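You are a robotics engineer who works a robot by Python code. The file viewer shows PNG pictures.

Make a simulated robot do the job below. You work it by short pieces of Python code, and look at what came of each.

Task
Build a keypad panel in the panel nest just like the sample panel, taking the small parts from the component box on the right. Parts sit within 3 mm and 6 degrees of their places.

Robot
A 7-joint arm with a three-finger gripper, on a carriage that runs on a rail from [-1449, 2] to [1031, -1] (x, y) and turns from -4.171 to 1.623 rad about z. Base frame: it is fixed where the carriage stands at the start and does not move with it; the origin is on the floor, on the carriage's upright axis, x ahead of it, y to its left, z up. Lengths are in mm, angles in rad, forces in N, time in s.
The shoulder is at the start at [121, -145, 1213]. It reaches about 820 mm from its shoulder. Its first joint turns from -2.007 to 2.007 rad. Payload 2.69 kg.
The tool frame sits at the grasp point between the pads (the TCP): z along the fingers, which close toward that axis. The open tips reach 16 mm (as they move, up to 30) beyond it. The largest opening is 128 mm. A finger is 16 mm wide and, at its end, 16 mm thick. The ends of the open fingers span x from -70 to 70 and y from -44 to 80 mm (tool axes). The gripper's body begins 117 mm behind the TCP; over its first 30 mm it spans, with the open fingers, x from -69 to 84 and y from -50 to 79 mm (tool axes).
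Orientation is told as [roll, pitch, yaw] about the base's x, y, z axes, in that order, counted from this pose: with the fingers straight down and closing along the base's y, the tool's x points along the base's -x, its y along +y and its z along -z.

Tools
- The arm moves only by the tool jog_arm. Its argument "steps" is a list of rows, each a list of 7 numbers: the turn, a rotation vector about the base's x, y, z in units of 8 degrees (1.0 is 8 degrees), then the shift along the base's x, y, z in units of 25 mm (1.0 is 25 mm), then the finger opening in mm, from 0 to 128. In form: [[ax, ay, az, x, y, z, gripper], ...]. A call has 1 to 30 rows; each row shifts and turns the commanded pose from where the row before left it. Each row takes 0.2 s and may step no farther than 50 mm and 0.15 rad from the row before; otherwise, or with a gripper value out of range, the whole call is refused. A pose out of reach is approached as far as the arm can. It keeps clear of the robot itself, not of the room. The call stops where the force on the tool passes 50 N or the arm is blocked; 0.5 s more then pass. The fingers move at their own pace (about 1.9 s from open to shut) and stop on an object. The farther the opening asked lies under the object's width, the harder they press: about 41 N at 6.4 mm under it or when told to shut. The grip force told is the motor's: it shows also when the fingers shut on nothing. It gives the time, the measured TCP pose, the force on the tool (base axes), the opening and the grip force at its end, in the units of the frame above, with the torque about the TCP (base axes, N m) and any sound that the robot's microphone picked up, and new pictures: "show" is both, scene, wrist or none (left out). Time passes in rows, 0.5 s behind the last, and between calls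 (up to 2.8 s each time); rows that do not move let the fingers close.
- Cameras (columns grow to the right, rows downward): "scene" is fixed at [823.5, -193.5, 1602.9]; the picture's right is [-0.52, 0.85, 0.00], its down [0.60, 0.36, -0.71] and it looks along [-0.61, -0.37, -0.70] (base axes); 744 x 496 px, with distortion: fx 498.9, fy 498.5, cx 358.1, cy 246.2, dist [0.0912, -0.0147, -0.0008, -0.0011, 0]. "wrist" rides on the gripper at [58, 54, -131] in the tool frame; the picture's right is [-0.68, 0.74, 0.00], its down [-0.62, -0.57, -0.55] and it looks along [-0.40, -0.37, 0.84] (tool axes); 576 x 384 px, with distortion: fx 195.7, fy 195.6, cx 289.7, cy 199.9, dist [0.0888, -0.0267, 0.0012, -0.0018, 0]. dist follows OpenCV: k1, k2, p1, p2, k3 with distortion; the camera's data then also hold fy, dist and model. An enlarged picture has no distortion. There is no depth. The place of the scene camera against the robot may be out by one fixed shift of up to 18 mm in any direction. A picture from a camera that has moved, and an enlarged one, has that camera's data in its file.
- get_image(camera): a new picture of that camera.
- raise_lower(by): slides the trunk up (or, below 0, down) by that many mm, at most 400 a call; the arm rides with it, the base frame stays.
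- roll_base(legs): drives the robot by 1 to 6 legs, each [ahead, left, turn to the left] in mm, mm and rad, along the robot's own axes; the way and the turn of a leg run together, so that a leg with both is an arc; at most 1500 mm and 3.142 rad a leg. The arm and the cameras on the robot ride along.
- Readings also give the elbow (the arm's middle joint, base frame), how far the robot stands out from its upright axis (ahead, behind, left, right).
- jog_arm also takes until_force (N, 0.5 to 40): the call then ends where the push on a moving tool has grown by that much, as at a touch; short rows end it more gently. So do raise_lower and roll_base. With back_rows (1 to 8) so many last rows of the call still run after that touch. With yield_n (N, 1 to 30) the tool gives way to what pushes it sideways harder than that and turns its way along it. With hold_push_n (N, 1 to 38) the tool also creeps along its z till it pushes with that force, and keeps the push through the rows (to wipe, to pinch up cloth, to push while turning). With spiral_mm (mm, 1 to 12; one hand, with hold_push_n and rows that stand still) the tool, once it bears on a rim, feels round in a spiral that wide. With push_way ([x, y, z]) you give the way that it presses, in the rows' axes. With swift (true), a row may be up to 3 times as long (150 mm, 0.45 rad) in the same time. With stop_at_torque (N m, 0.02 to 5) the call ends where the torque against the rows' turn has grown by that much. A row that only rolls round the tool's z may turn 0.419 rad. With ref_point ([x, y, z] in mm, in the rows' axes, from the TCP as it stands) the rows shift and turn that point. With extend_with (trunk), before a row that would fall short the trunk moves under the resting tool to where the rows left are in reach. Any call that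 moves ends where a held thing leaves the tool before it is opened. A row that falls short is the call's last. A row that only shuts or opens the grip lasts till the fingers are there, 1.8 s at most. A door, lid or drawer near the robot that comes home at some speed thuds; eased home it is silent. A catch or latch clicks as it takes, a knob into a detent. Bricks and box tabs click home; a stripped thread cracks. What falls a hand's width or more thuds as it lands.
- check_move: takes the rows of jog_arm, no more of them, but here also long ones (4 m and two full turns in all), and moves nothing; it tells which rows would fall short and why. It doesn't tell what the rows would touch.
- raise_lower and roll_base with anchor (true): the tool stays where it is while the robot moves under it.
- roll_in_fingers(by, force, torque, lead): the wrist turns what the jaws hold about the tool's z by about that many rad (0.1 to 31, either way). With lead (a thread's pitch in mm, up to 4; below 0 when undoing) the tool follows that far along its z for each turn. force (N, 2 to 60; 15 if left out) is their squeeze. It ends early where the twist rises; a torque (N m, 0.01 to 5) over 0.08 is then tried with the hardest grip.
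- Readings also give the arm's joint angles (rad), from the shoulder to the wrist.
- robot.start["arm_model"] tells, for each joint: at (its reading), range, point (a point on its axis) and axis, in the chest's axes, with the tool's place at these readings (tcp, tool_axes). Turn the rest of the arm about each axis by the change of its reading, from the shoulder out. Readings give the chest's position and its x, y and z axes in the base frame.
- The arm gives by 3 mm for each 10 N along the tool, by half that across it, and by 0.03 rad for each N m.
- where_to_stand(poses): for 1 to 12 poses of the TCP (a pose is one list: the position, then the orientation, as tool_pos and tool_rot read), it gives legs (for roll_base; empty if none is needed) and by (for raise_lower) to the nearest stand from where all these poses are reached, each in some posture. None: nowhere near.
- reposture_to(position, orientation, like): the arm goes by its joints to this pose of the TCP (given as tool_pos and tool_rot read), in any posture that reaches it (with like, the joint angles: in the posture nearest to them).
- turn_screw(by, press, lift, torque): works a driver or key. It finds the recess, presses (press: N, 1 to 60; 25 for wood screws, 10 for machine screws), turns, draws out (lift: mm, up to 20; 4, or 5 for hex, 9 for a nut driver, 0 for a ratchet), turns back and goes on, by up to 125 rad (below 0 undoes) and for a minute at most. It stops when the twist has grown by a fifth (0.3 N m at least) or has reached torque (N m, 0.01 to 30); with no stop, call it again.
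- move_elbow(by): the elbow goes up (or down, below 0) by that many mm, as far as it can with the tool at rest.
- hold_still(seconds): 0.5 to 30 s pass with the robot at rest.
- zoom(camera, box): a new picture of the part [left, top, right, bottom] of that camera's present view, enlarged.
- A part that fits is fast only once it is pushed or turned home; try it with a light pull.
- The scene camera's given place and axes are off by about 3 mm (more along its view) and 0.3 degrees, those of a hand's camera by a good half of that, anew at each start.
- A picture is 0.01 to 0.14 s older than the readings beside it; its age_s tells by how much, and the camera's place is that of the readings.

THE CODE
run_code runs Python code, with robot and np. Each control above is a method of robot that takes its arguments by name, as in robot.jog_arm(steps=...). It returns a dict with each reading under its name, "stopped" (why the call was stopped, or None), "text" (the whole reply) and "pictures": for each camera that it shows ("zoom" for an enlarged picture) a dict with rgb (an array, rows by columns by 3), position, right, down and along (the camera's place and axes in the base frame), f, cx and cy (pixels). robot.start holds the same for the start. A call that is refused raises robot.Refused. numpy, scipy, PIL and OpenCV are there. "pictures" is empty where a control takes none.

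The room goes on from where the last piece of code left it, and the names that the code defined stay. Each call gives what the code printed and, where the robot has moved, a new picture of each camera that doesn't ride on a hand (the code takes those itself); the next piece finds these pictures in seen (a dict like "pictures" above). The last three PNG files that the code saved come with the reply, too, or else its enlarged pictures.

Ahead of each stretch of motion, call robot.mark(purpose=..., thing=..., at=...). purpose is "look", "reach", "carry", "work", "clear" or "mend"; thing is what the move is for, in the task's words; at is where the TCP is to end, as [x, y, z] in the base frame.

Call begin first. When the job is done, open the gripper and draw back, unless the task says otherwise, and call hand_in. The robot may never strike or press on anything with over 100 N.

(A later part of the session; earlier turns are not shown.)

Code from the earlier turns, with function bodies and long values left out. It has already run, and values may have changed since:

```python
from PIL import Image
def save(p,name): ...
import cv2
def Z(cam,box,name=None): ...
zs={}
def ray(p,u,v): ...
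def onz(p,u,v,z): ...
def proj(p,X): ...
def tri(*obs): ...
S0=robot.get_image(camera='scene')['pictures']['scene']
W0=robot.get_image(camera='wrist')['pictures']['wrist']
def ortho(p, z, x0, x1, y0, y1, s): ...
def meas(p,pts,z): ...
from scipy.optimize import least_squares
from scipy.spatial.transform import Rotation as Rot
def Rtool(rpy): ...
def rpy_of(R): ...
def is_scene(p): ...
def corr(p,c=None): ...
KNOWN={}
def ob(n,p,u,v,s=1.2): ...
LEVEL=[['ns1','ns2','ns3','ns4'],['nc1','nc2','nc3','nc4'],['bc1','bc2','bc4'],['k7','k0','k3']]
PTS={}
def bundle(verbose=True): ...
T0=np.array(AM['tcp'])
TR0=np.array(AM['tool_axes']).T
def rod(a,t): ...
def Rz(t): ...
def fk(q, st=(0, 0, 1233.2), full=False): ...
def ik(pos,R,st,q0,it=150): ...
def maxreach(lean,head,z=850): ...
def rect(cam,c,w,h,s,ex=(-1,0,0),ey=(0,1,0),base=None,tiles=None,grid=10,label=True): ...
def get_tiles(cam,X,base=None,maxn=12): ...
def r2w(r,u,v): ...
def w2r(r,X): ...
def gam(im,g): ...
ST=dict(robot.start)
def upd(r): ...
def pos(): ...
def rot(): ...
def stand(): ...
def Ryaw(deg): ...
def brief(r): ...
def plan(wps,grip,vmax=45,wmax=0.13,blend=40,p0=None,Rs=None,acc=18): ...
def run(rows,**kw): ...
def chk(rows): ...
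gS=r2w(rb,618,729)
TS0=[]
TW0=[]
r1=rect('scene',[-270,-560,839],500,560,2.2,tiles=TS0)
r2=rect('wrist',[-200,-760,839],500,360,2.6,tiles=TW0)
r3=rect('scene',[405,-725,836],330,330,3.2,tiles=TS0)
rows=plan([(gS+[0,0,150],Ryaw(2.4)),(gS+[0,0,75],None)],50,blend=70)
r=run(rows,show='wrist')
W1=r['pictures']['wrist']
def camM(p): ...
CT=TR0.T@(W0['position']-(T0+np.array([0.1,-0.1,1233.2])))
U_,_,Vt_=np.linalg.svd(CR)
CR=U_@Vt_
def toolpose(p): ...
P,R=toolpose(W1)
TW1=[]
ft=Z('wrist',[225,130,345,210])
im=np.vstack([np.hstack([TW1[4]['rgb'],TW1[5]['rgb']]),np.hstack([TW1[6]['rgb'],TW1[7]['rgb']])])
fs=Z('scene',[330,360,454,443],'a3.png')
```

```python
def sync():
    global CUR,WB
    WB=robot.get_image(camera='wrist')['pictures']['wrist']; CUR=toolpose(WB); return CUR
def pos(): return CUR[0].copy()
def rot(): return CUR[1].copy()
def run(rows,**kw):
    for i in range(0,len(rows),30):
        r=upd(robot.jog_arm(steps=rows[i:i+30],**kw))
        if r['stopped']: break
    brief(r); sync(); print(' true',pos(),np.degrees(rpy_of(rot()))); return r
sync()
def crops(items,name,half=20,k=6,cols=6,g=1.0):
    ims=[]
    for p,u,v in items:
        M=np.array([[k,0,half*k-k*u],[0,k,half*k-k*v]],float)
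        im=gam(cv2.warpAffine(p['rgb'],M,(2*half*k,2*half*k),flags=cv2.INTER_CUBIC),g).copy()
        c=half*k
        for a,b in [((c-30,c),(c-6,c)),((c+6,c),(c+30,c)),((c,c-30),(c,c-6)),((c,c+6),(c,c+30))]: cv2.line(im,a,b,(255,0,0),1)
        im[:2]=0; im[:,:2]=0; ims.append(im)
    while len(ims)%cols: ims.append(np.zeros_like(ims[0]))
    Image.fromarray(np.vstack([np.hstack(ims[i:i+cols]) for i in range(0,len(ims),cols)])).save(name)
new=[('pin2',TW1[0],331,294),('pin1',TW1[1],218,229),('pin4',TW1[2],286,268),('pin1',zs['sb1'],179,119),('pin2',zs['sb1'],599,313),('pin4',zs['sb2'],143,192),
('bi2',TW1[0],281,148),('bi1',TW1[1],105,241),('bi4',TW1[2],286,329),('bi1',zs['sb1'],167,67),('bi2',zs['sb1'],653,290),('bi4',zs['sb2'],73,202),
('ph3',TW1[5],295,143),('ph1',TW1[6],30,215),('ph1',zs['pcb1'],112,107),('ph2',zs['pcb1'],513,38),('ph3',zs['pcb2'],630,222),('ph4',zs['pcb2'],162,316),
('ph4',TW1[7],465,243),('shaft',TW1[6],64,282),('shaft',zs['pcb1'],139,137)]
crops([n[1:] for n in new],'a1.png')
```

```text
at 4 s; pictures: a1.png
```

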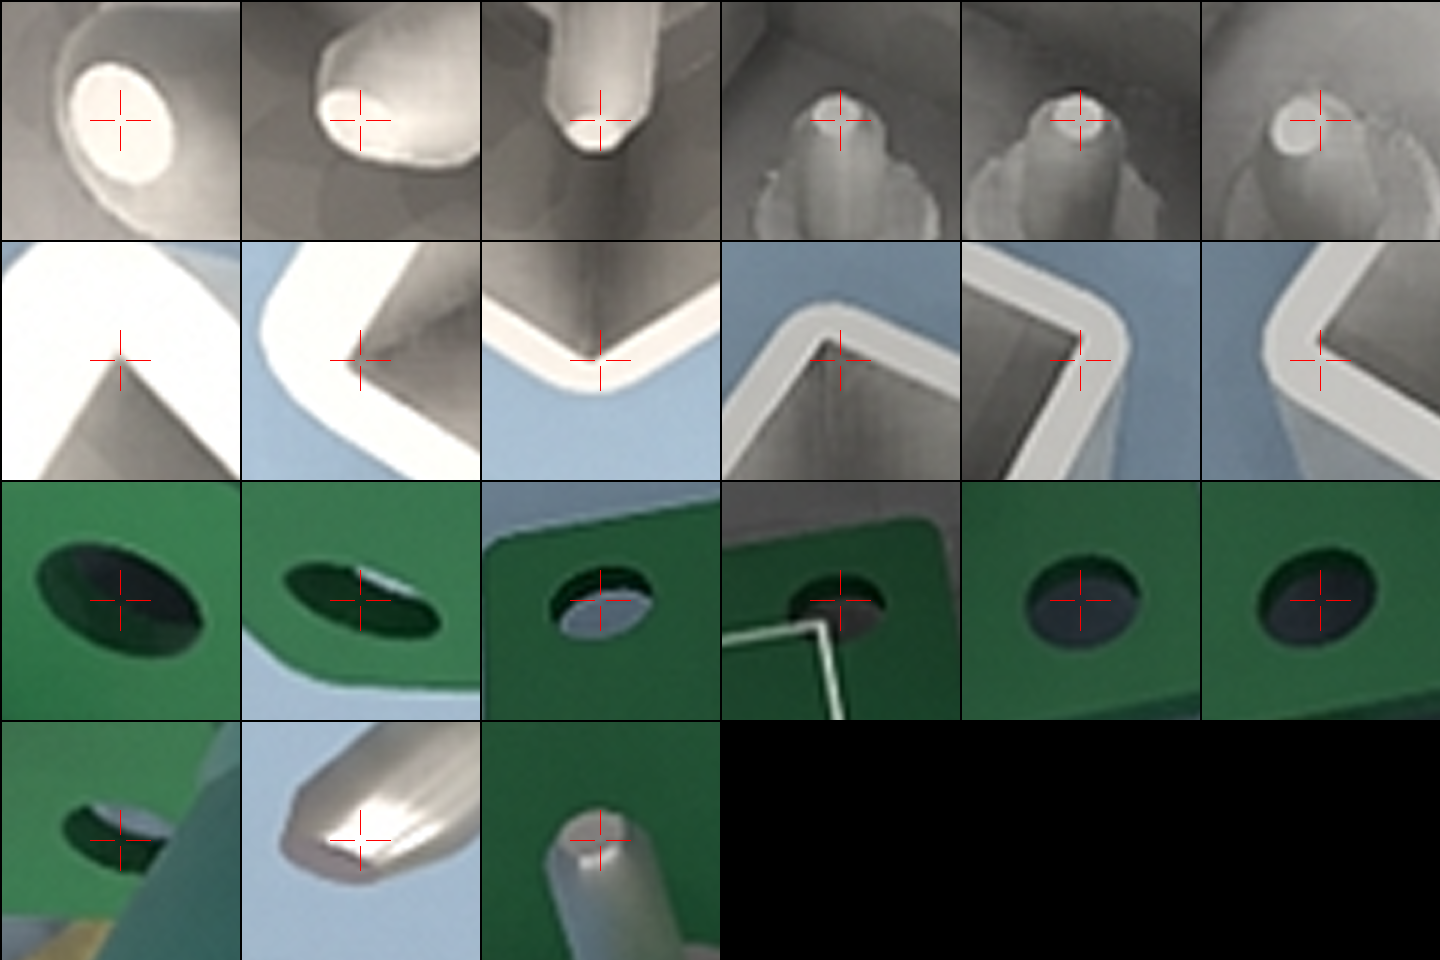

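```python
dd=[(0.3,0.5),(-0.5,-0.3),(-0.6,2.3),(-0.2,-0.6),(-0.3,-0.3),(-3.5,0.8),(-0.2,-1.2),(-2,0.8),(-0.7,0),(-2.3,-3.7),(0.3,-3.3),(-0.3,-2.5),(0,0),(0.2,0),(0,0.4),(-0.4,1.3),(0.3,0.3),(-0.6,-0.3),(0.3,-0.6),(-4.7,3),(-1,-1)]
for (n,p,u,v),d in zip(new,dd): ob(n,p,u+d[0],v+d[1],0.7)
LEVEL+= [['pin1','pin2','pin4'],['bi1','bi2','bi4']]
tcp=toolpose(W0)[0]
for n,X in zip(['t1','t2','t3'],np.array([[0,72,-16],[62.4,-36,-16],[-62.4,-36,-16]])+tcp): KNOWN[n]=(X,1.5)
bundle()
```

```text
cal [ 2.94 -6.52 -3.86 -0.8  -1.95 -0.47 -0.1   0.33  1.36 -1.31  0.7   0.4 ] 
sd  [1.87 2.02 2.5  1.81 2.34 1.33 1.27 1.25 1.08 1.75 1.35 1.54] cost 5.434740380303971
bc1 [ 370.61 -523.88  845.7 ] [[-0.4, 0.5], [-0.4, -1.7]]
bc2 [ 363.34 -358.06  845.64] [[-0.2, -0.5], [0.7, 0.2]]
bc4 [ 625.73 -512.36  845.66] [[0.5, 0.2], [-0.5, 1.7]]
bi1 [ 370.68 -523.49  844.91] [[-0.1, -0.1], [-0.2, 0.4]]
bi2 [ 363.54 -359.36  844.88] [[0.1, -0.0], [-0.0, -0.2]]
bi4 [ 624.45 -512.17  844.87] [[-0.2, 0.1], [0.1, 0.1]]
cvg [-317.23 -789.5   841.03] [[-0.0, -0.0], [0.0, -0.0]]
cvk [-364.03 -777.18  840.94] [[0.1, 0.2], [-0.2, 0.3]]
cvr [-344.73 -731.52  843.8 ] [[0.0, 0.1], [-0.1, 0.1]]
cvy [-330.86 -760.36  842.52] [[0.0, 0.0], [-0.1, 0.1]]
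k0 [-211.85 -422.9   841.41] [[0.3, 1.7], [-1.1, 0.2]]
k3 [-194.91 -616.19  841.39] [[0.5, -0.1], [-0.2, 0.7]]
k7 [-272.73 -570.49  841.39] [[0.8, -0.4], [-0.1, 0.8]]
nc1 [ -47.27 -566.87  851.09] [[-0.3, 0.5], [-0.2, -0.3]]
nc2 [ -47.4  -348.08  851.08] [[0.0, 0.3], [-0.1, -0.0]]
nc3 [ 270.55 -348.4   851.09] [[0.3, 0.3], [-0.6, 0.1]]
nc4 [ 271.05 -566.2   851.05] [[-0.1, -1.0], [1.4, 0.5]]
ns1 [ -38.05 -557.36  852.46] [[-0.3, -0.3], [0.3, -0.2]]
ns2 [ -37.97 -357.86  852.45] [[0.5, -0.1], [-0.2, 0.3]]
ns3 [ 261.28 -357.87  852.48] [[-0.0, 0.2], [-0.2, -0.2]]
ns4 [ 261.24 -556.97  852.46] [[-0.4, -0.4], [0.8, -0.8]]
ph1 [ 364.27 -864.8   835.53] [[0.0, 0.0], [0.0, -0.1]]
ph3 [ 426.59 -601.49  835.25] [[-0.0, 0.0], [-0.0, 0.1]]
ph4 [ 526.76 -701.16  835.14] [[-0.0, -0.5], [0.4, -0.1]]
pin1 [ 381.47 -511.51  838.09] [[0.1, -0.0], [0.0, -0.3]]
pin2 [ 375.51 -370.38  838.09] [[-0.0, -0.0], [-0.0, 0.0]]
pin4 [ 612.4  -501.5   838.09] [[-0.2, 0.1], [0.1, 0.2]]
shaft [ 385.99 -824.36  862.37] [[-0.1, -0.0], [-0.0, 0.2]]
t1 [ -27.35 -354.31 1120.54] [[-0.2, -0.0]]
t2 [  34.88 -462.14 1120.66] [[-0.4, 0.1]]
t3 [ -90.03 -462.33 1121.06] [[-0.4, 0.6]]
at 4 s; pictures: none, as the robot has not moved
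```

```python
FD=np.array([[0,1,0],[np.sqrt(3)/2,-.5,0],[-np.sqrt(3)/2,-.5,0]])
def circle(c,r,ex=(1,0,0),ey=(0,1,0),n=48):
    t=np.linspace(0,2*np.pi,n+1)[:,None]; return np.array(c)+r*(np.cos(t)*np.array(ex)+np.sin(t)*np.array(ey))
def draw(p,polys,col=(255,0,0),k=1,im=None,g=1.0):
    if im is None: im=gam(cv2.resize(p['rgb'],None,fx=k,fy=k,interpolation=cv2.INTER_CUBIC),g).copy()
    q=corr(p)
    for P in polys:
        uv=(proj(q,P)+0.5)*k-0.5
        if np.abs(uv).max()>2e4: continue
        cv2.polylines(im,[np.round(uv*16).astype(np.int32)],False,col,1,cv2.LINE_AA,4)
    return im
def fingers(P,R,w,zt,r=8):
    return [P+circle(d*(w/2+8)+[0,0,zt],r)@R.T for d in FD]
ft2=Z('wrist',[230,135,350,215])
P,R=CUR
im=draw(ft2,fingers(P,R,50,28),k=2); im=draw(ft2,fingers(P,R,50,20),(0,0,255),2,im); Image.fromarray(im).save('a1.png')
im=draw(fs,fingers(P,R,50,28),k=2); im=draw(fs,fingers(P,R,50,20),(0,0,255),2,im); Image.fromarray(im[400:]).save('a2.png')
P0,R0_=toolpose(W0)
im=draw(zs['f1'],fingers(P0,R0_,128,16),k=2);  Image.fromarray(im).save('a3.png')
```

```text
at 4 s; pictures: a1.png, a2.png, a3.png
```

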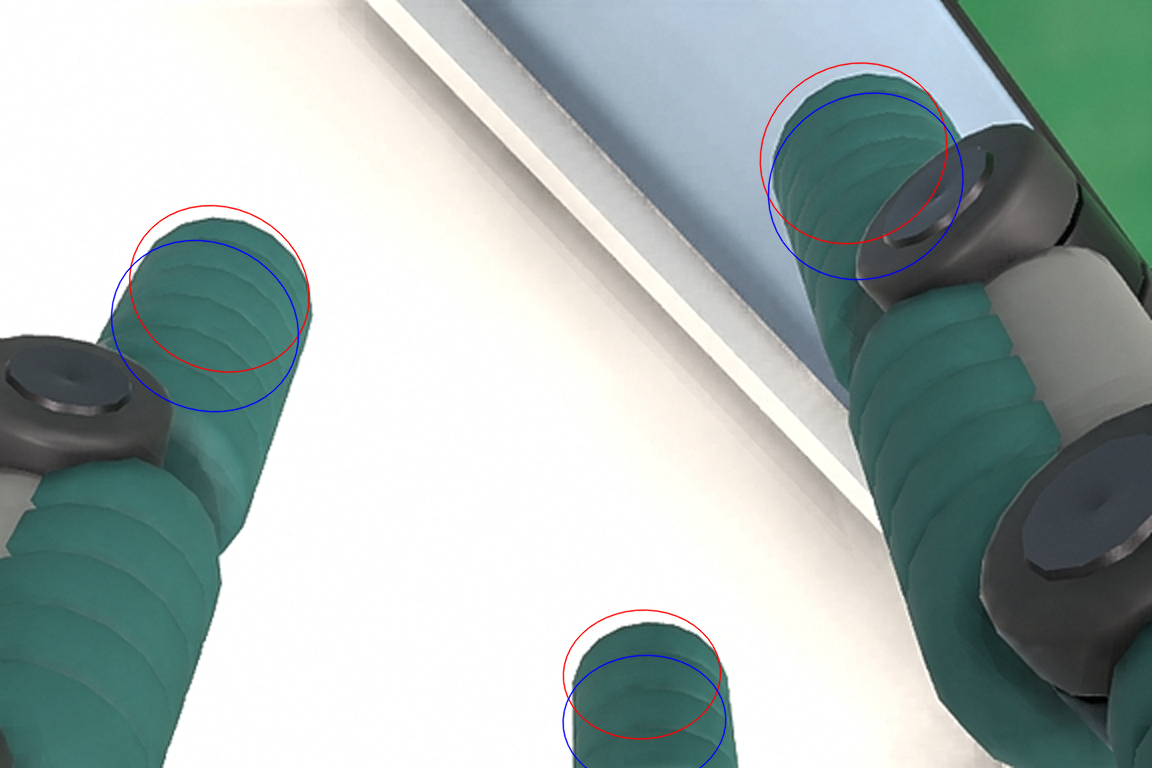

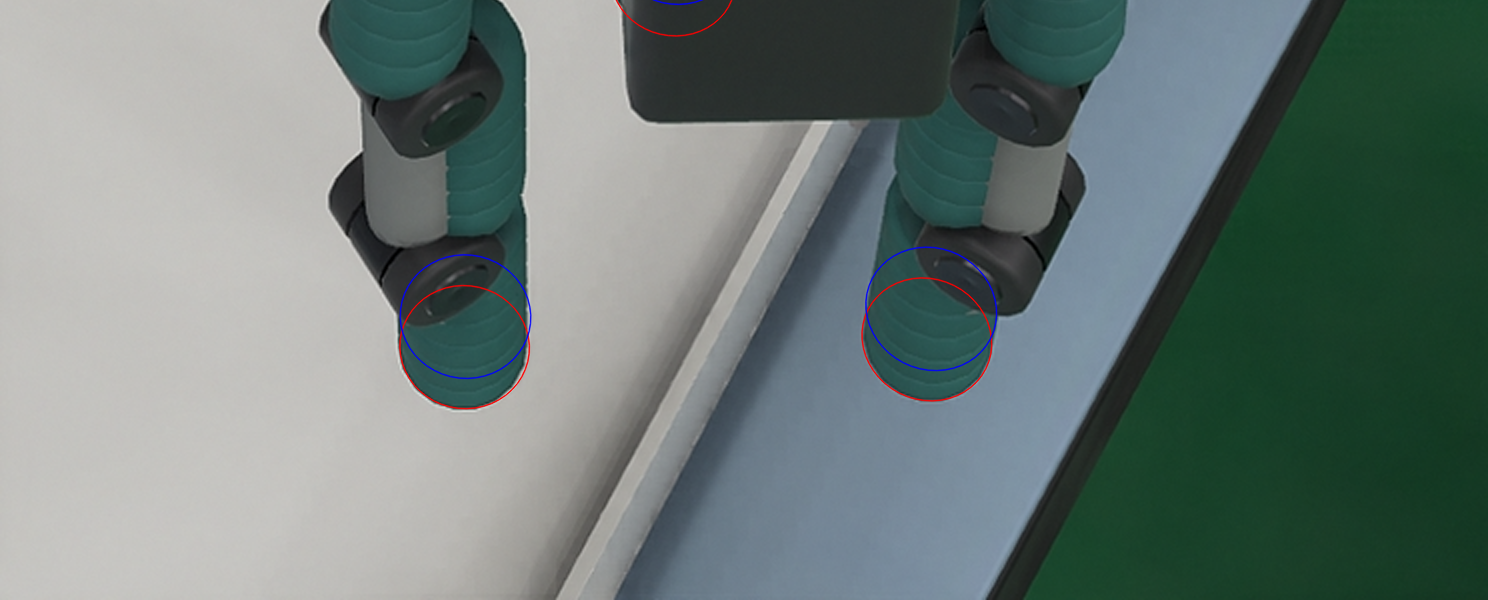

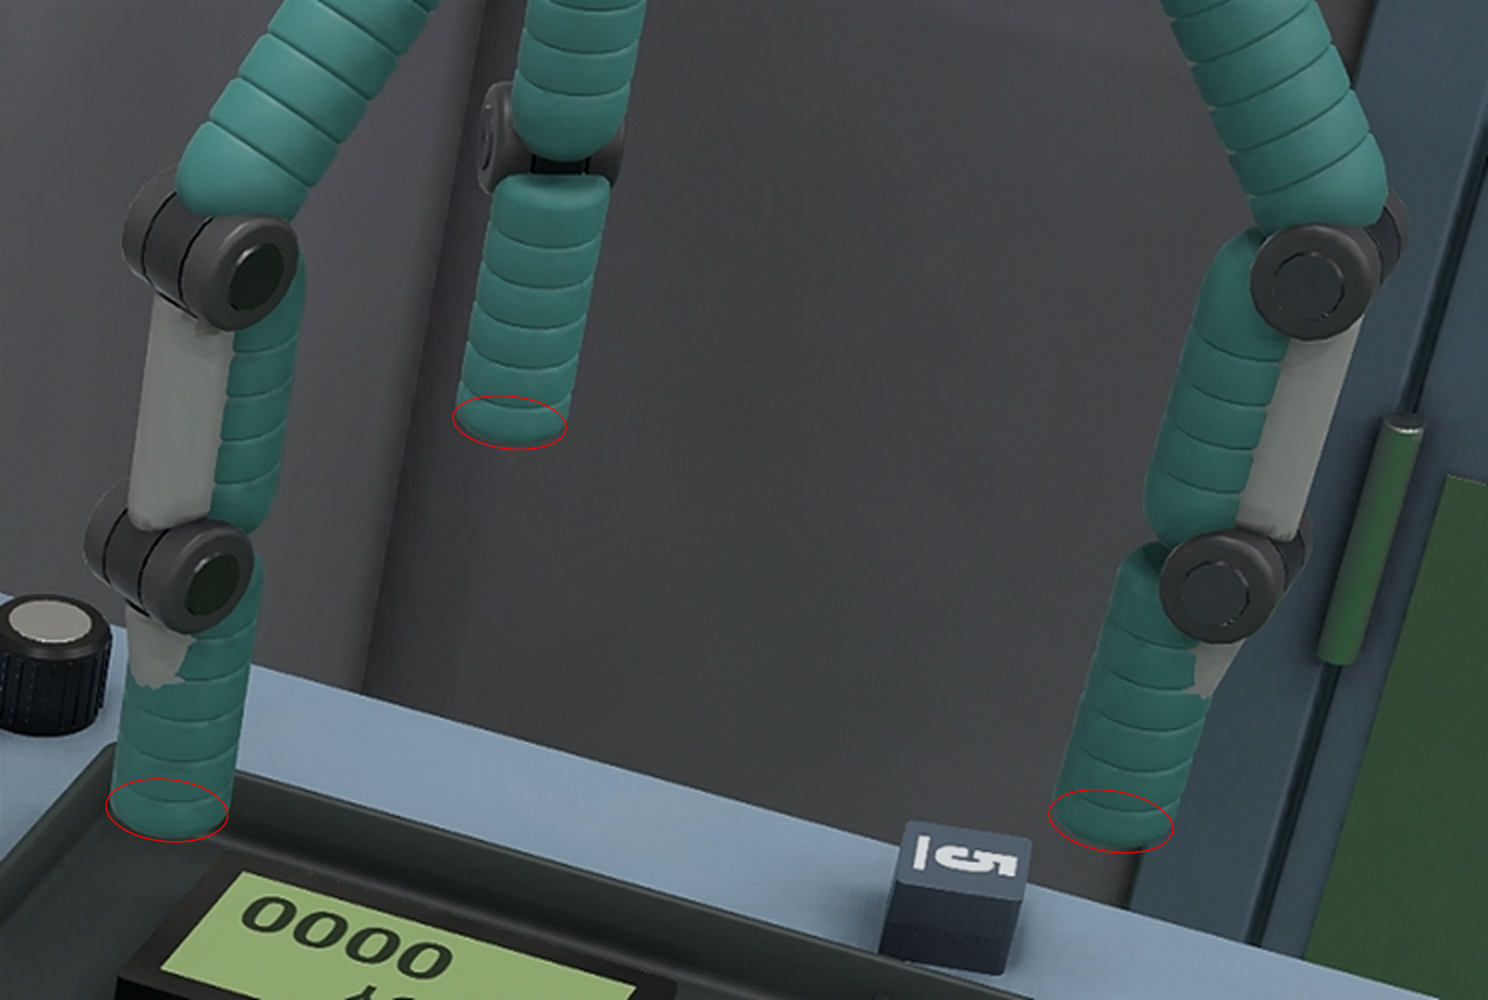

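```python
def zt(w): return 30-0.00104*(w-12)**2
shc=(PTS['bi2']+PTS['bi4'])/2; sa=2.52
gS=shc+Rz(np.radians(sa))@np.array([0,80.4,0]); gS[2]=860; print(gS)
rows=plan([(gS,Ryaw(sa))],40,vmax=25,acc=10)
r=run(rows+[[0]*6+[0]],show='wrist')
Image.fromarray(r['pictures']['wrist']['rgb']).resize((1152,768),Image.LANCZOS).save('a1.png')
```

```text
[ 490.46 -355.44  860.  ]
t 6.2 stop None pos [492.5, -355.1, 859.6] rot [ 0.23 -0.11  2.58] F [1.1, -0.5, -0.2] T [0.01, -0.01, -0.05] w 8.5 g 39.8 
 q [0.337, 0.483, 1.115, 1.529, -0.143, 0.578, -1.018] base [-0.8, -2.2, -0.002] chest 1233.2
 >> joints allow a turn about the tool's z of: [4.189, -2.094]
 true [ 490.59 -354.99  859.95] [0.17 0.01 2.61]
at 6 s; pictures: scene, a1.png
```

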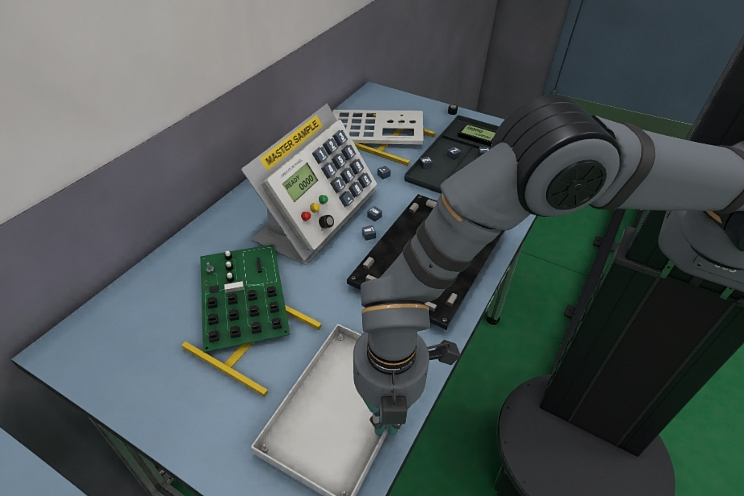

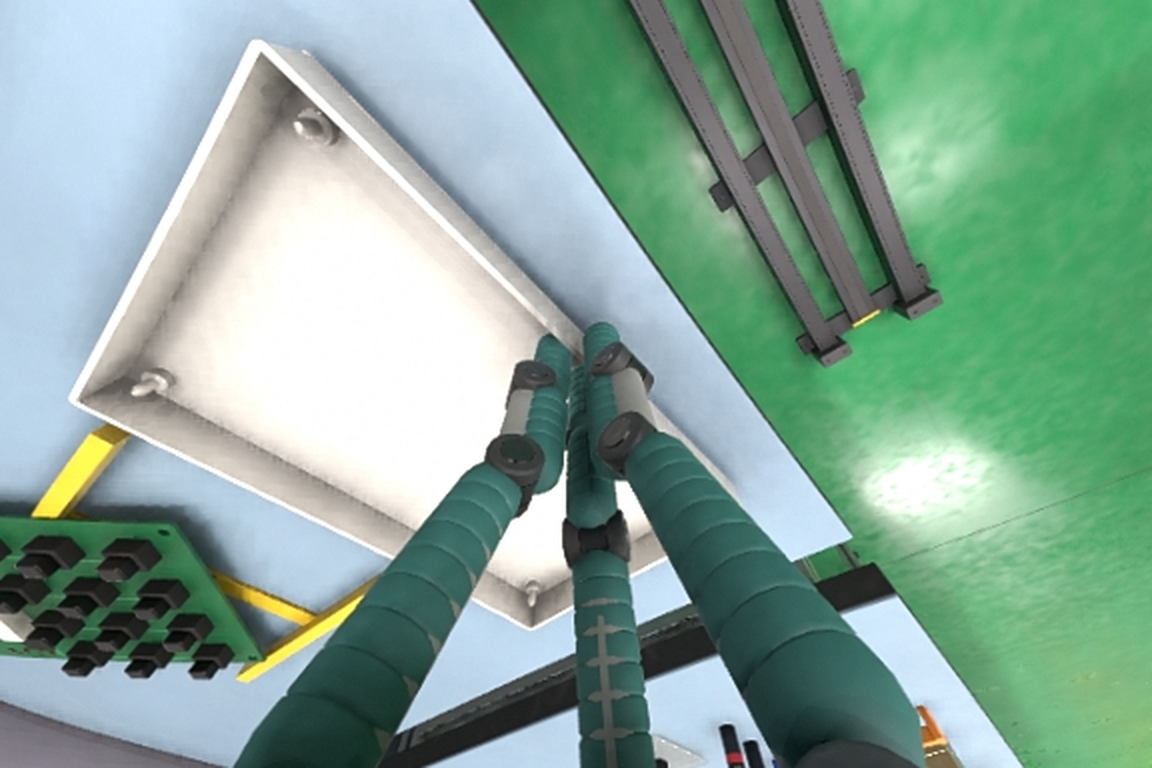

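```python
NC=np.array([111.65,-457.5,851.07]); NA=0.03
robot.mark(purpose='carry',thing='base shell into the panel nest',at=[111.6,-377.0,888.0])
G_before=(pos(),rot())
rows=plan([(pos()+[-8,0,75],None)],0,vmax=25,acc=8)
r=run(rows)
def shell_polys(c,R):
    # c: centre of the rim, R: its axes
    L=[np.array([[-127,-82.1,0],[127,-82.1,0],[127,82.1,0],[-127,82.1,0],[-127,-82.1,0]])]
    L+=[circle([sx*115.5,sy*70.6,-6.8],1.3) for sx in(-1,1) for sy in(-1,1)]
    return [c+P@R.T for P in L]
Pg,Rg=G_before; P,R=CUR
sh_t=(Rg.T@(shc-Pg),Rg.T@Rz(np.radians(sa)))
c=P+R@sh_t[0]; Rs=R@sh_t[1]
Image.fromarray(draw(WB,shell_polys(c,Rs),k=2)).save('a1.png')
zz=Z('scene',[230,290,450,460]); Image.fromarray(draw(zz,shell_polys(c,Rs),k=1)).save('a2.png')
```

```text
t 7.8 stop None pos [484.1, -355.0, 934.9] rot [0.34 0.   2.58] F [-0.4, -0.2, -2.1] T [0.12, -0.02, 0.0] w 8.5 g 41.2 
 q [0.346, 0.485, 0.899, 1.625, -0.182, 0.724, -1.068] base [-0.8, -2.2, -0.002] chest 1233.2
 >> joints allow a turn about the tool's z of: [4.363, -2.094]
 true [ 482.59 -353.89  935.68] [ 0.29 -0.03  2.62]
at 8 s; pictures: scene, a1.png, a2.png
```

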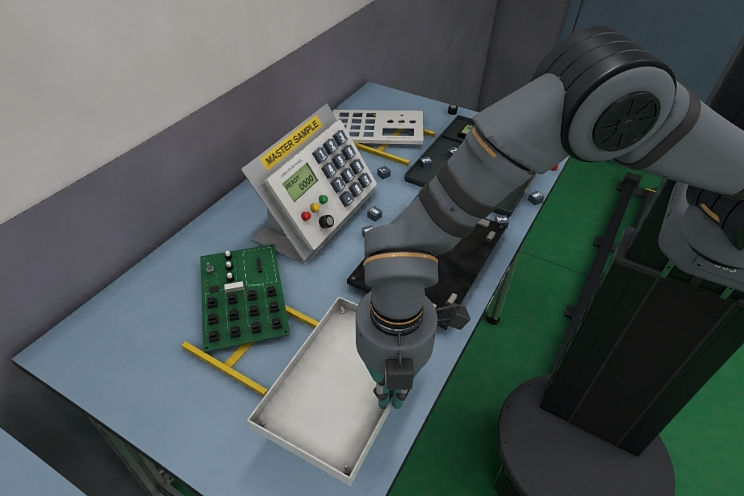

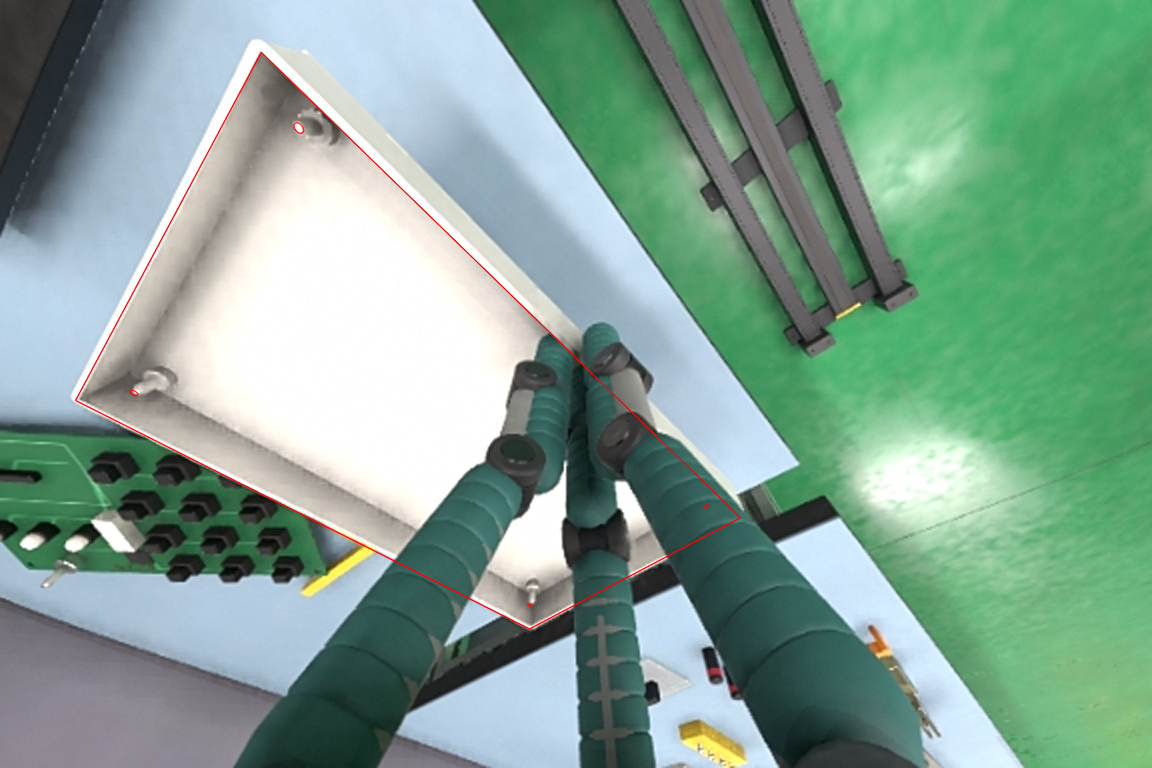

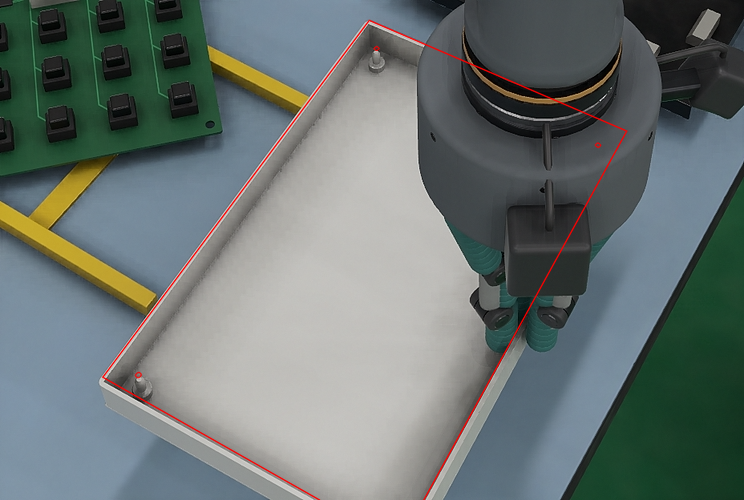

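```python
def tool_for(c,Ro,rel):
    R=Ro@rel[1].T; return np.array(c)-R@rel[0],R
RN=Rz(np.radians(NA))
Pt,Rt=tool_for(NC+[0,0,22+16],RN,sh_t); print(Pt,np.degrees(rpy_of(Rt)))
rows=plan([(Pt+[0,0,30],Rt),(Pt,None)],0,vmax=40,blend=40,acc=12)
chk(rows)
r=run(rows)
P,R=CUR; c=P+R@sh_t[0]; Rs=R@sh_t[1]; print(c,np.degrees(Rot.from_matrix(Rs).as_euler('xyz')))
def nest_polys():
    L=[circle([sx*149.65,sy*99.65,1.4],4) for sx in(-1,1) for sy in(-1,1)]
    L.append(np.array([[-159.2,-109.2,0],[159.2,-109.2,0],[159.2,109.2,0],[-159.2,109.2,0],[-159.2,-109.2,0]]))
    return [NC+P@RN.T for P in L]
Image.fromarray(draw(WB,shell_polys(c,Rs)+nest_polys(),k=2)).save('a1.png')
```

```text
[ 111.76 -376.65  904.14] [0.17 0.01 0.12]
13 rows: every row is in reach
t 10.8 stop None pos [114.4, -376.5, 902.3] rot [-0.29  0.17  0.11] F [-0.9, 0.0, -1.3] T [0.1, 0.02, 0.02] w 8.5 g 40.9 
 q [0.7, 1.107, 0.794, 2.267, -0.047, 0.089, -1.806] base [-0.8, -2.2, -0.002] chest 1235.1
 >> joints allow a turn about the tool's z of: [4.887, -4.014]
 true [ 112.43 -377.59  903.46] [-0.17  0.21  0.18]
[ 112.36 -458.53  888.87] [-0.34  0.2   0.09]
at 11 s; pictures: scene, a1.png
```

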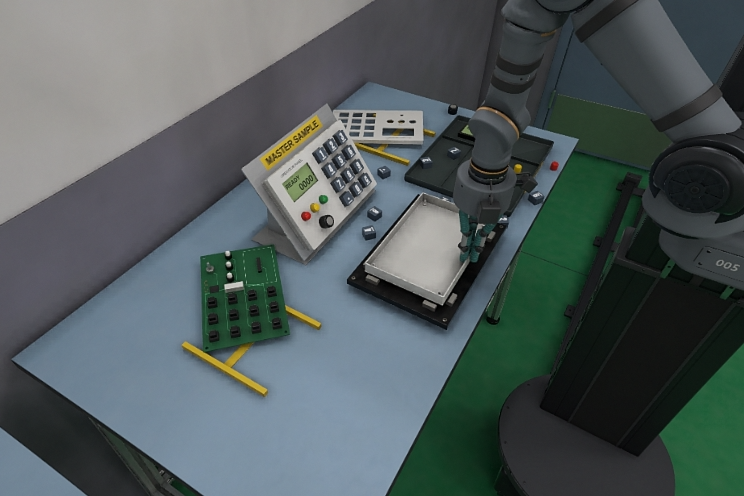

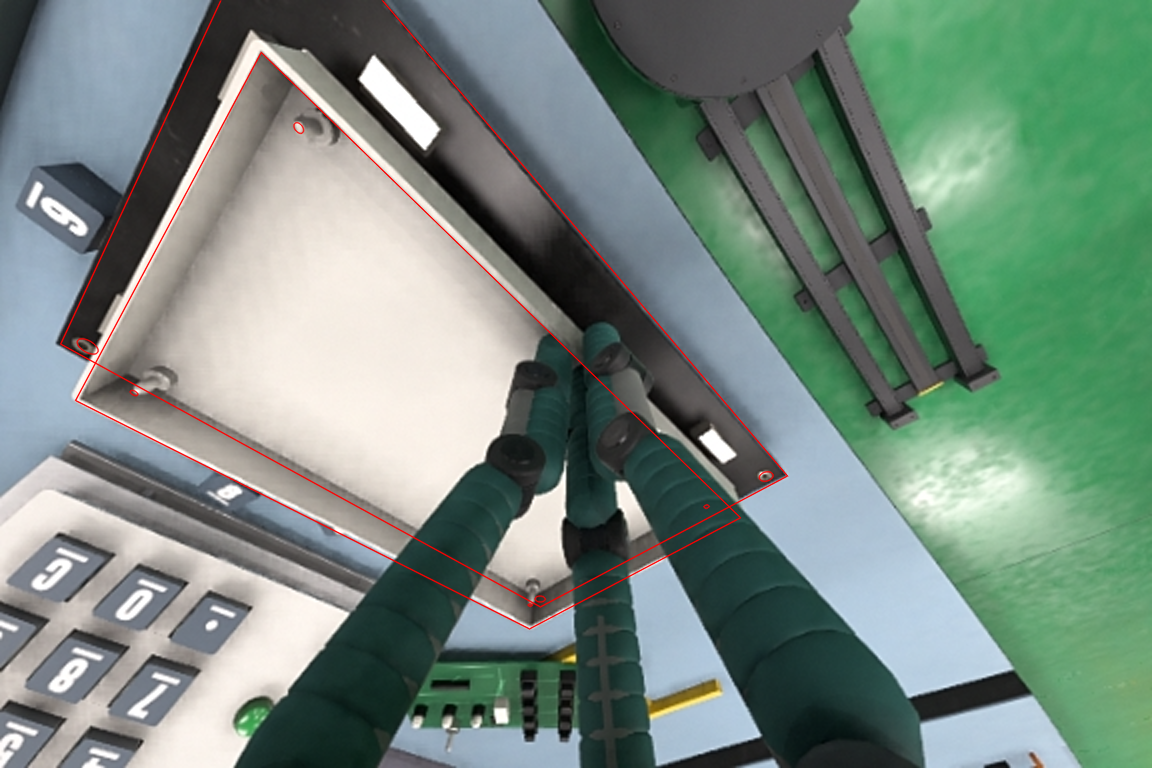

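```python
def zat(cam,X,zf=6,base=None):
    base=base or (WB if cam=='wrist' else S0)
    H,W=base['rgb'].shape[:2]; u,v=proj(corr(base),X)[0]; tw,th=W/zf,H/zf
    l=np.clip(u-tw/2,0,W-tw);t=np.clip(v-th/2,0,H-th)
    return Z(cam,[l,t,l+tw,t+th])
def look(cam,named,name='a1.png',half=30,k=4,g=1.0,cols=6):
    it=[]
    for n,X in named:
        p=zat(cam,X); u,v=proj(corr(p),X)[0]; it.append((n,p,u,v))
    crops([i[1:] for i in it],name,half,k,min(cols,len(it)),g); return it
it=look('wrist',[('ns1',PTS['ns1']),('ns3',PTS['ns3']),('nc1',PTS['nc1']),('nc3',PTS['nc3'])],half=40,k=4)
it2=look('scene',[('x',c+Rs@np.array([sx*115.5,sy*70.6,-6.8])) for sx,sy in [(1,1),(1,-1),(-1,-1)]],'a2.png',half=40,k=4)
```

```text
at 11 s; pictures: a1.png, a2.png
```

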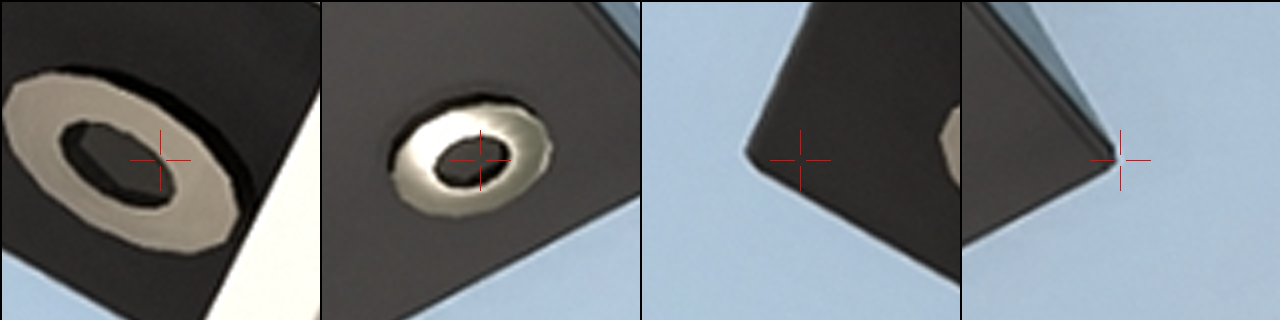

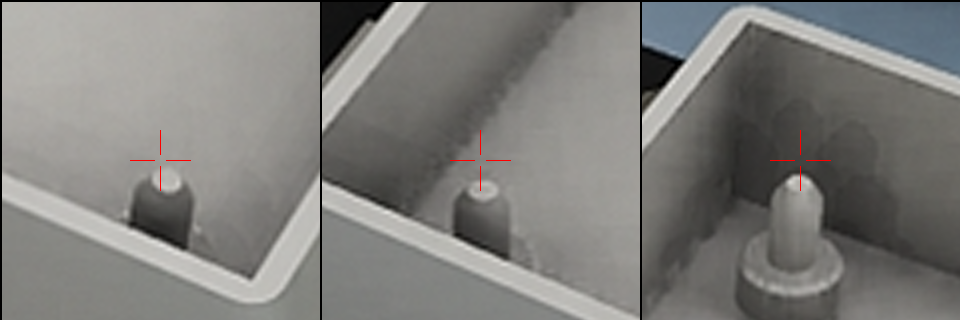

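```python
def addob(it,offs,half,k,s=0.7,names=None):
    # offs: picked place inside each crop (crop pixels)
    for i,((n,p,u,v),o) in enumerate(zip(it,offs)):
        if o is None: continue
        ob(names[i] if names else n,p,u+(o[0]%(2*half*k)-half*k)/k,v+(o[1]%(2*half*k)-half*k)/k,s)
addob(it,[(118,163),(472,162),None,None],40,4)
addob(it2,[(166,180),(482,190),(795,182)],40,4,names=['hp3','hp4','hp1'])
it3=look('wrist',[(n,c+Rs@np.array([sx*115.5,sy*70.6,-6.8])) for n,sx,sy in [('hp4',1,-1),('hp1',-1,-1),('hp2',-1,1)]],'a2.png',half=40,k=4)
```

```text
at 11 s; pictures: a2.png
```

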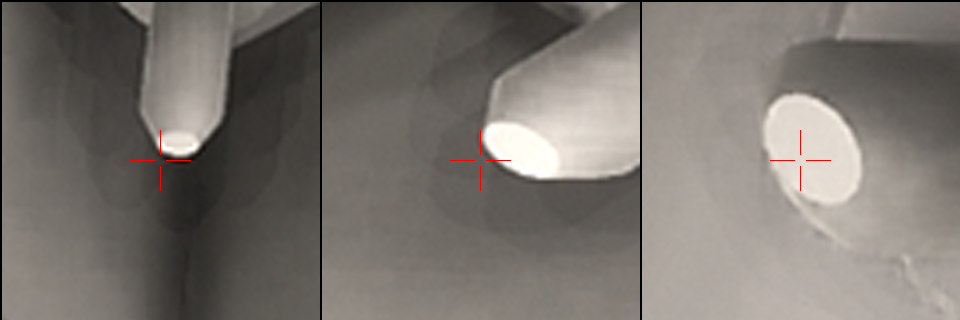

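```python
addob(it3,[(179,142),(521,150),(812,149)],40,4)
bundle()
def fitpose(model,obs,c0,Rm0,prior=None):
    # model: name->point; obs: (name,pic,u,v)
    cs=[(n,corr(p),u,v) for n,p,u,v in obs]
    def res(x):
        R=Rot.from_rotvec(x[3:]*1e-2).as_matrix()@Rm0
        r=[proj(q,c0+x[:3]+R@model[n])[0]-[u,v] for n,q,u,v in cs]
        if prior is not None: r.append(x/np.array(prior))
        return np.concatenate(r)
    s=least_squares(res,np.zeros(6)); R=Rot.from_rotvec(s.x[3:]*1e-2).as_matrix()@Rm0
    print('fit',c0+s.x[:3],np.degrees(Rot.from_matrix(R).as_euler('xyz')),'res',s.fun[:2*len(obs)].round(1))
    return c0+s.x[:3],R
```

```text
cal [ 4.18 -5.22 -2.46 -0.81 -3.06 -0.48  0.43 -0.19  2.08 -2.63  0.23 -1.12] 
sd  [1.73 1.82 2.23 1.62 2.06 1.27 1.3  1.21 1.12 1.28 1.12 1.12] cost 11.268593182989388
bc1 [ 371.26 -524.19  845.09] [[-0.3, 0.8], [-0.8, -1.4]]
bc2 [ 363.76 -358.02  845.03] [[-0.1, -0.7], [0.8, 0.5]]
bc4 [ 626.97 -512.55  845.05] [[0.6, 0.3], [-0.8, 2.2]]
bi1 [ 371.1  -524.05  843.9 ] [[-0.2, -0.1], [-0.2, 0.6]]
bi2 [ 363.88 -359.42  843.88] [[0.1, -0.1], [-0.2, -0.1]]
bi4 [ 625.57 -512.55  843.84] [[-0.2, 0.3], [0.2, 0.2]]
cvg [-316.08 -789.98  841.66] [[0.1, 0.2], [-0.3, 0.4]]
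cvk [-362.75 -777.6   841.65] [[0.2, 0.4], [-0.6, 0.7]]
cvr [-343.49 -731.89  844.5 ] [[0.2, 0.3], [-0.4, 0.5]]
cvy [-329.66 -760.78  843.17] [[0.2, 0.3], [-0.4, 0.5]]
hp1 [  -2.25 -529.85  880.77] [[-0.0, -0.5], [0.1, -0.1]]
hp4 [ 229.66 -528.48  880.08] [[-0.2, -0.4], [0.2, -0.2]]
k0 [-211.   -423.16  841.92] [[0.2, 1.6], [-1.0, 0.1]]
k3 [-194.   -616.43  841.9 ] [[0.7, 0.0], [-0.3, 1.0]]
k7 [-271.71 -570.72  841.9 ] [[1.0, -0.2], [-0.3, 0.9]]
nc1 [ -46.81 -567.23  850.79] [[-0.1, 1.3], [-0.7, -0.2]]
nc2 [ -47.16 -348.35  850.78] [[-0.5, 0.6], [-0.1, -0.4]]
nc3 [ 270.89 -348.38  850.76] [[0.4, -0.1], [-0.2, 0.7]]
nc4 [ 271.65 -566.56  850.74] [[0.2, -0.8], [0.9, 1.0]]
ns1 [ -38.37 -558.3   852.3 ] [[-0.6, -1.3], [-2.7, -0.4], [0.3, -0.2]]
ns2 [ -37.73 -358.11  852.18] [[0.1, 0.2], [-0.2, 0.0]]
ns3 [ 261.21 -357.9   852.03] [[0.5, -0.8], [-0.3, -0.3], [0.1, 0.3]]
ns4 [ 261.81 -557.3   852.17] [[-0.2, -0.2], [0.3, -0.3]]
ph1 [ 365.05 -866.2   835.12] [[0.1, 0.0], [0.1, -0.2]]
ph3 [ 427.23 -602.26  834.33] [[-0.1, 0.0], [-0.0, 0.2]]
ph4 [ 527.79 -702.14  834.39] [[-0.0, -0.5], [0.4, -0.1]]
pin1 [ 381.9  -512.04  837.05] [[0.0, -0.0], [-0.0, -0.1]]
pin2 [ 375.86 -370.47  837.06] [[-0.0, -0.0], [-0.1, 0.2]]
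pin4 [ 613.47 -501.86  837.03] [[-0.3, 0.2], [0.2, 0.3]]
shaft [ 386.76 -825.68  861.93] [[-0.0, -0.0], [-0.0, 0.1]]
t1 [ -27.45 -354.31 1120.7 ] [[-0.3, 0.2]]
t2 [  34.83 -462.3  1120.83] [[-0.3, 0.3]]
t3 [ -90.08 -462.5  1121.3 ] [[-0.2, 0.9]]
at 11 s; pictures: none, as the robot has not moved
```

```python
NC=np.array([111.8,-457.8,850.8]); NA=0.1; RN=Rz(np.radians(NA))
def line(d,n,g,dR=None):
    rv=np.zeros(3) if dR is None else Rot.from_matrix(dR).as_rotvec()/np.radians(8)/n
    return [[float(v) for v in np.r_[rv,np.array(d,float)/25/n,g]] for _ in range(n)]
rows=line([-2.2,0.8,-5],2,0,Rot.from_euler('xyz',[0.1,-0.2,-0.2],degrees=True).as_matrix())+line([0,0,-13],4,0)
r=run(rows,until_force=6)
```

```text
t 12.6 stop stopped in row 6: the force on the tool changed by as much as was asked; the commanded pose now lies on the row's line, as far along as the tool got pos [110.7, -377.9, 889.9] rot [-0.17  0.   -0.29] F [2.0, -0.9, 1.1] T [0.14, 0.23, 0.09] w 8.5 g 40.7 
 q [0.707, 1.11, 0.841, 2.258, 0.023, 0.045, -1.859] base [-0.8, -2.2, -0.002] chest 1235.1
 >> joints allow a turn about the tool's z of: [6.283, -4.014] | stopped in row 6: the force on the tool changed by as much as was asked; the commanded pose now lies on the row's line, as far along as the tool got
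 true [ 108.33 -377.02  890.23] [-0.16 -0.06 -0.16]
at 13 s; pictures: scene
```

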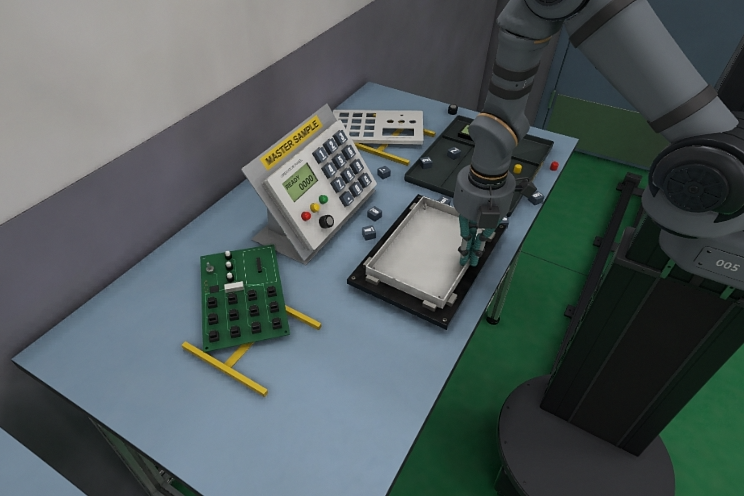

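```python
SH={'p1':np.array([-115.7,-70.7,-6.8]),'p2':np.array([-115.7,70.7,-6.8]),'p3':np.array([115.7,70.7,-6.8]),'p4':np.array([115.7,-70.7,-6.8])}
c0=NC+[0,0,22]
it2=look('scene',[(n,c0+RN@SH[n]) for n in ['p3','p4','p1']],'a2.png',half=40,k=4)
it3=look('wrist',[(n,c0+RN@SH[n]) for n in ['p4','p1','p2']],'a3.png',half=40,k=4)
zz=Z('scene',[340,185,520,335],'a1.png')
```

```text
at 13 s; pictures: a2.png, a3.png, a1.png
```

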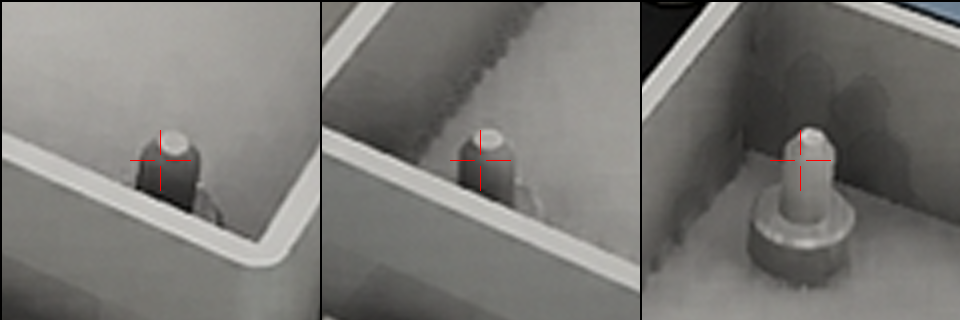

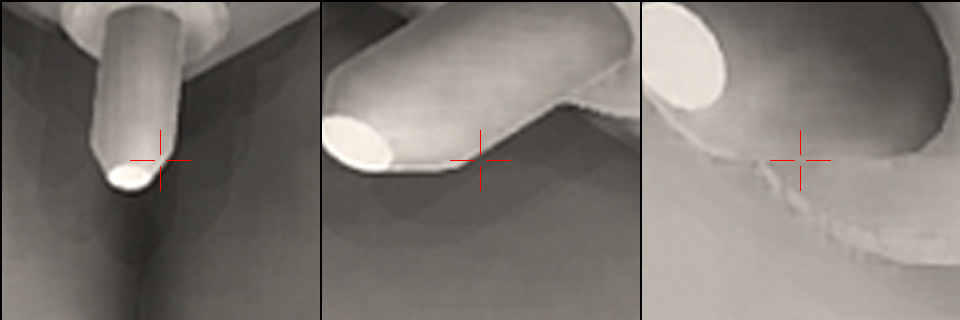

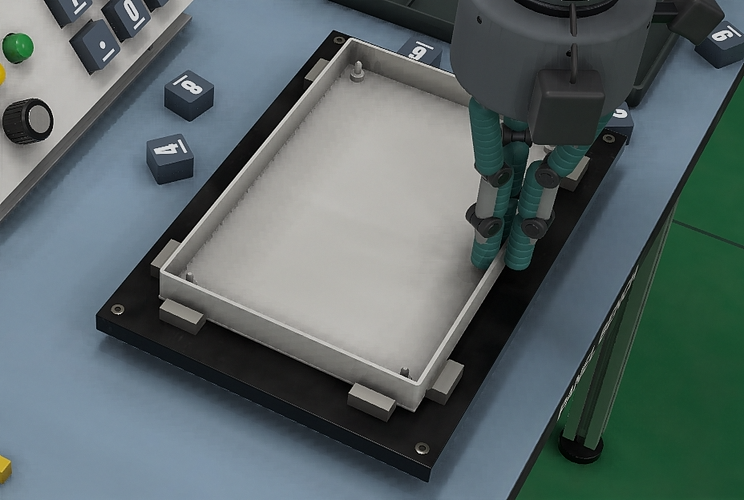

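```python
def picks(it,offs,half,k):
    return [(n,p,u+(o[0]%(2*half*k)-half*k)/k,v+(o[1]%(2*half*k)-half*k)/k) for (n,p,u,v),o in zip(it,offs) if o is not None]
o=picks(it2,[(174,142),(488,138),(812,135)],40,4)+picks(it3,[(129,177),(355,143),(676,54)],40,4)
cs_,Rs_=fitpose(SH,o,c0,RN)
```

```text
fit [ 109.07 -457.47  874.14] [-0.43  0.08  0.17] res [ 1.8 -2.2  3.2 -2.4  0.9 -1.6 -0.  -2.4 -0.3  0.   1.   2.1]
at 13 s; pictures: none, as the robot has not moved
```

```python
rows=line([2.3,0,-0.7],1,0,Rot.from_euler('xyz',[0.25,0,0],degrees=True).as_matrix())+line([0,0,-5],2,0)
r=run(rows,until_force=8)
```

```text
t 13.8 stop stopped in row 3: the force on the tool changed by as much as was asked; the commanded pose now lies on the row's line, as far along as the tool got pos [112.1, -377.3, 889.4] rot [-0.17  0.   -0.29] F [-0.8, -2.5, 1.0] T [0.04, 0.41, 0.03] w 8.5 g 40.8 
 q [0.703, 1.11, 0.841, 2.26, 0.024, 0.042, -1.854] base [-0.8, -2.2, -0.002] chest 1235.0
 >> joints allow a turn about the tool's z of: [6.283, -4.014] | stopped in row 3: the force on the tool changed by as much as was asked; the commanded pose now lies on the row's line, as far along as the tool got
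 true [ 111.28 -376.32  889.68] [-0.25 -0.04 -0.27]
at 14 s; pictures: scene
```

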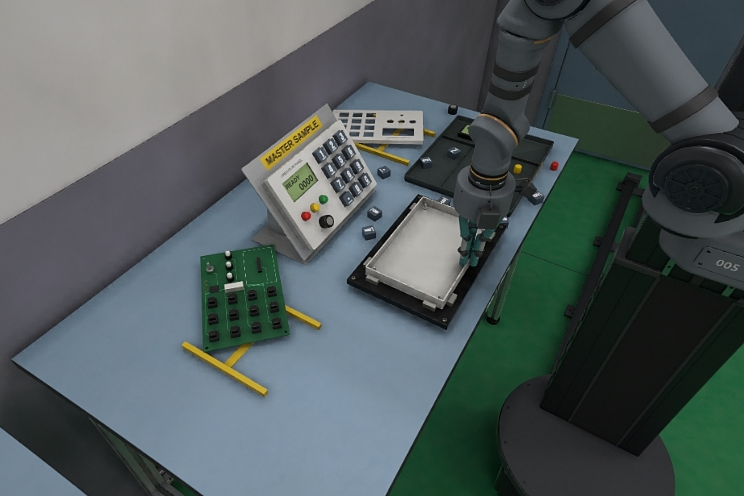

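```python
bc=(PTS['ph1']+PTS['ph3'])/2; d1=PTS['ph1']-PTS['ph4']; d2=PTS['ph4']-PTS['ph3']
ba=np.degrees(np.arctan2(d1[1],d1[0])); print(bc,ba,np.degrees(np.arctan2(d2[1],d2[0]))-90,np.linalg.norm(d1),np.linalg.norm(d2))
RB=Rz(np.radians(ba))
rp=rect('scene',bc,260,170,5,ex=-RB[:,0],ey=RB[:,1],tiles=TS0+[zs['pcb1'],zs['pcb2']]); Image.fromarray(gam(rp['rgb'],0.7)).save('a1.png')
def loc(X): return RB.T@(X-bc)
for n,a,b in [('conn top -b,+a',(zs['pcb1'],342,249),(TW1[6],196,86)),('conn top +b,+a',(zs['pcb1'],234,267),(TW1[6],277,176)),('conn top +b,-a',(zs['pcb1'],238,289),(TW1[6],335,179)),
   ('led g',(zs['pcb1'],263,203),(TW1[6],139,165)),('led y',(zs['pcb1'],258,136),(TW1[6],12,162)),('stem 1',(zs['pcb1'],511,286),(TW1[4],204,222)),('stem 7',(zs['pcb1'],277,328),(TW1[6],385,174))]:
    X,e=tri((corr(a[0]),a[1],a[2]),(corr(b[0]),b[1],b[2])); print(n,loc(X),e)
print('shaft',loc(PTS['shaft']))
```

```text
[ 396.14 -734.23  834.72] -134.7697524767559 -134.807012346936 231.0830471911526 141.7301148160083
conn top -b,+a [18.97 -3.9  10.82] [0.16, 0.16]
conn top +b,+a [19.55 31.66 10.53] [0.06, 0.06]
conn top +b,-a [ 6.55 31.27 11.43] [1.74, 1.74]
led g [39.93 19.75 17.18] [0.05, 0.05]
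led y [69.8  19.68 18.29] [0.78, 0.78]
stem 1 [-16.93 -56.58  16.77] [0.47, 0.47]
stem 7 [-17.81  18.98  17.25] [1.08, 1.08]
shaft [71.53 57.74 27.2 ]
at 14 s; pictures: a1.png
```

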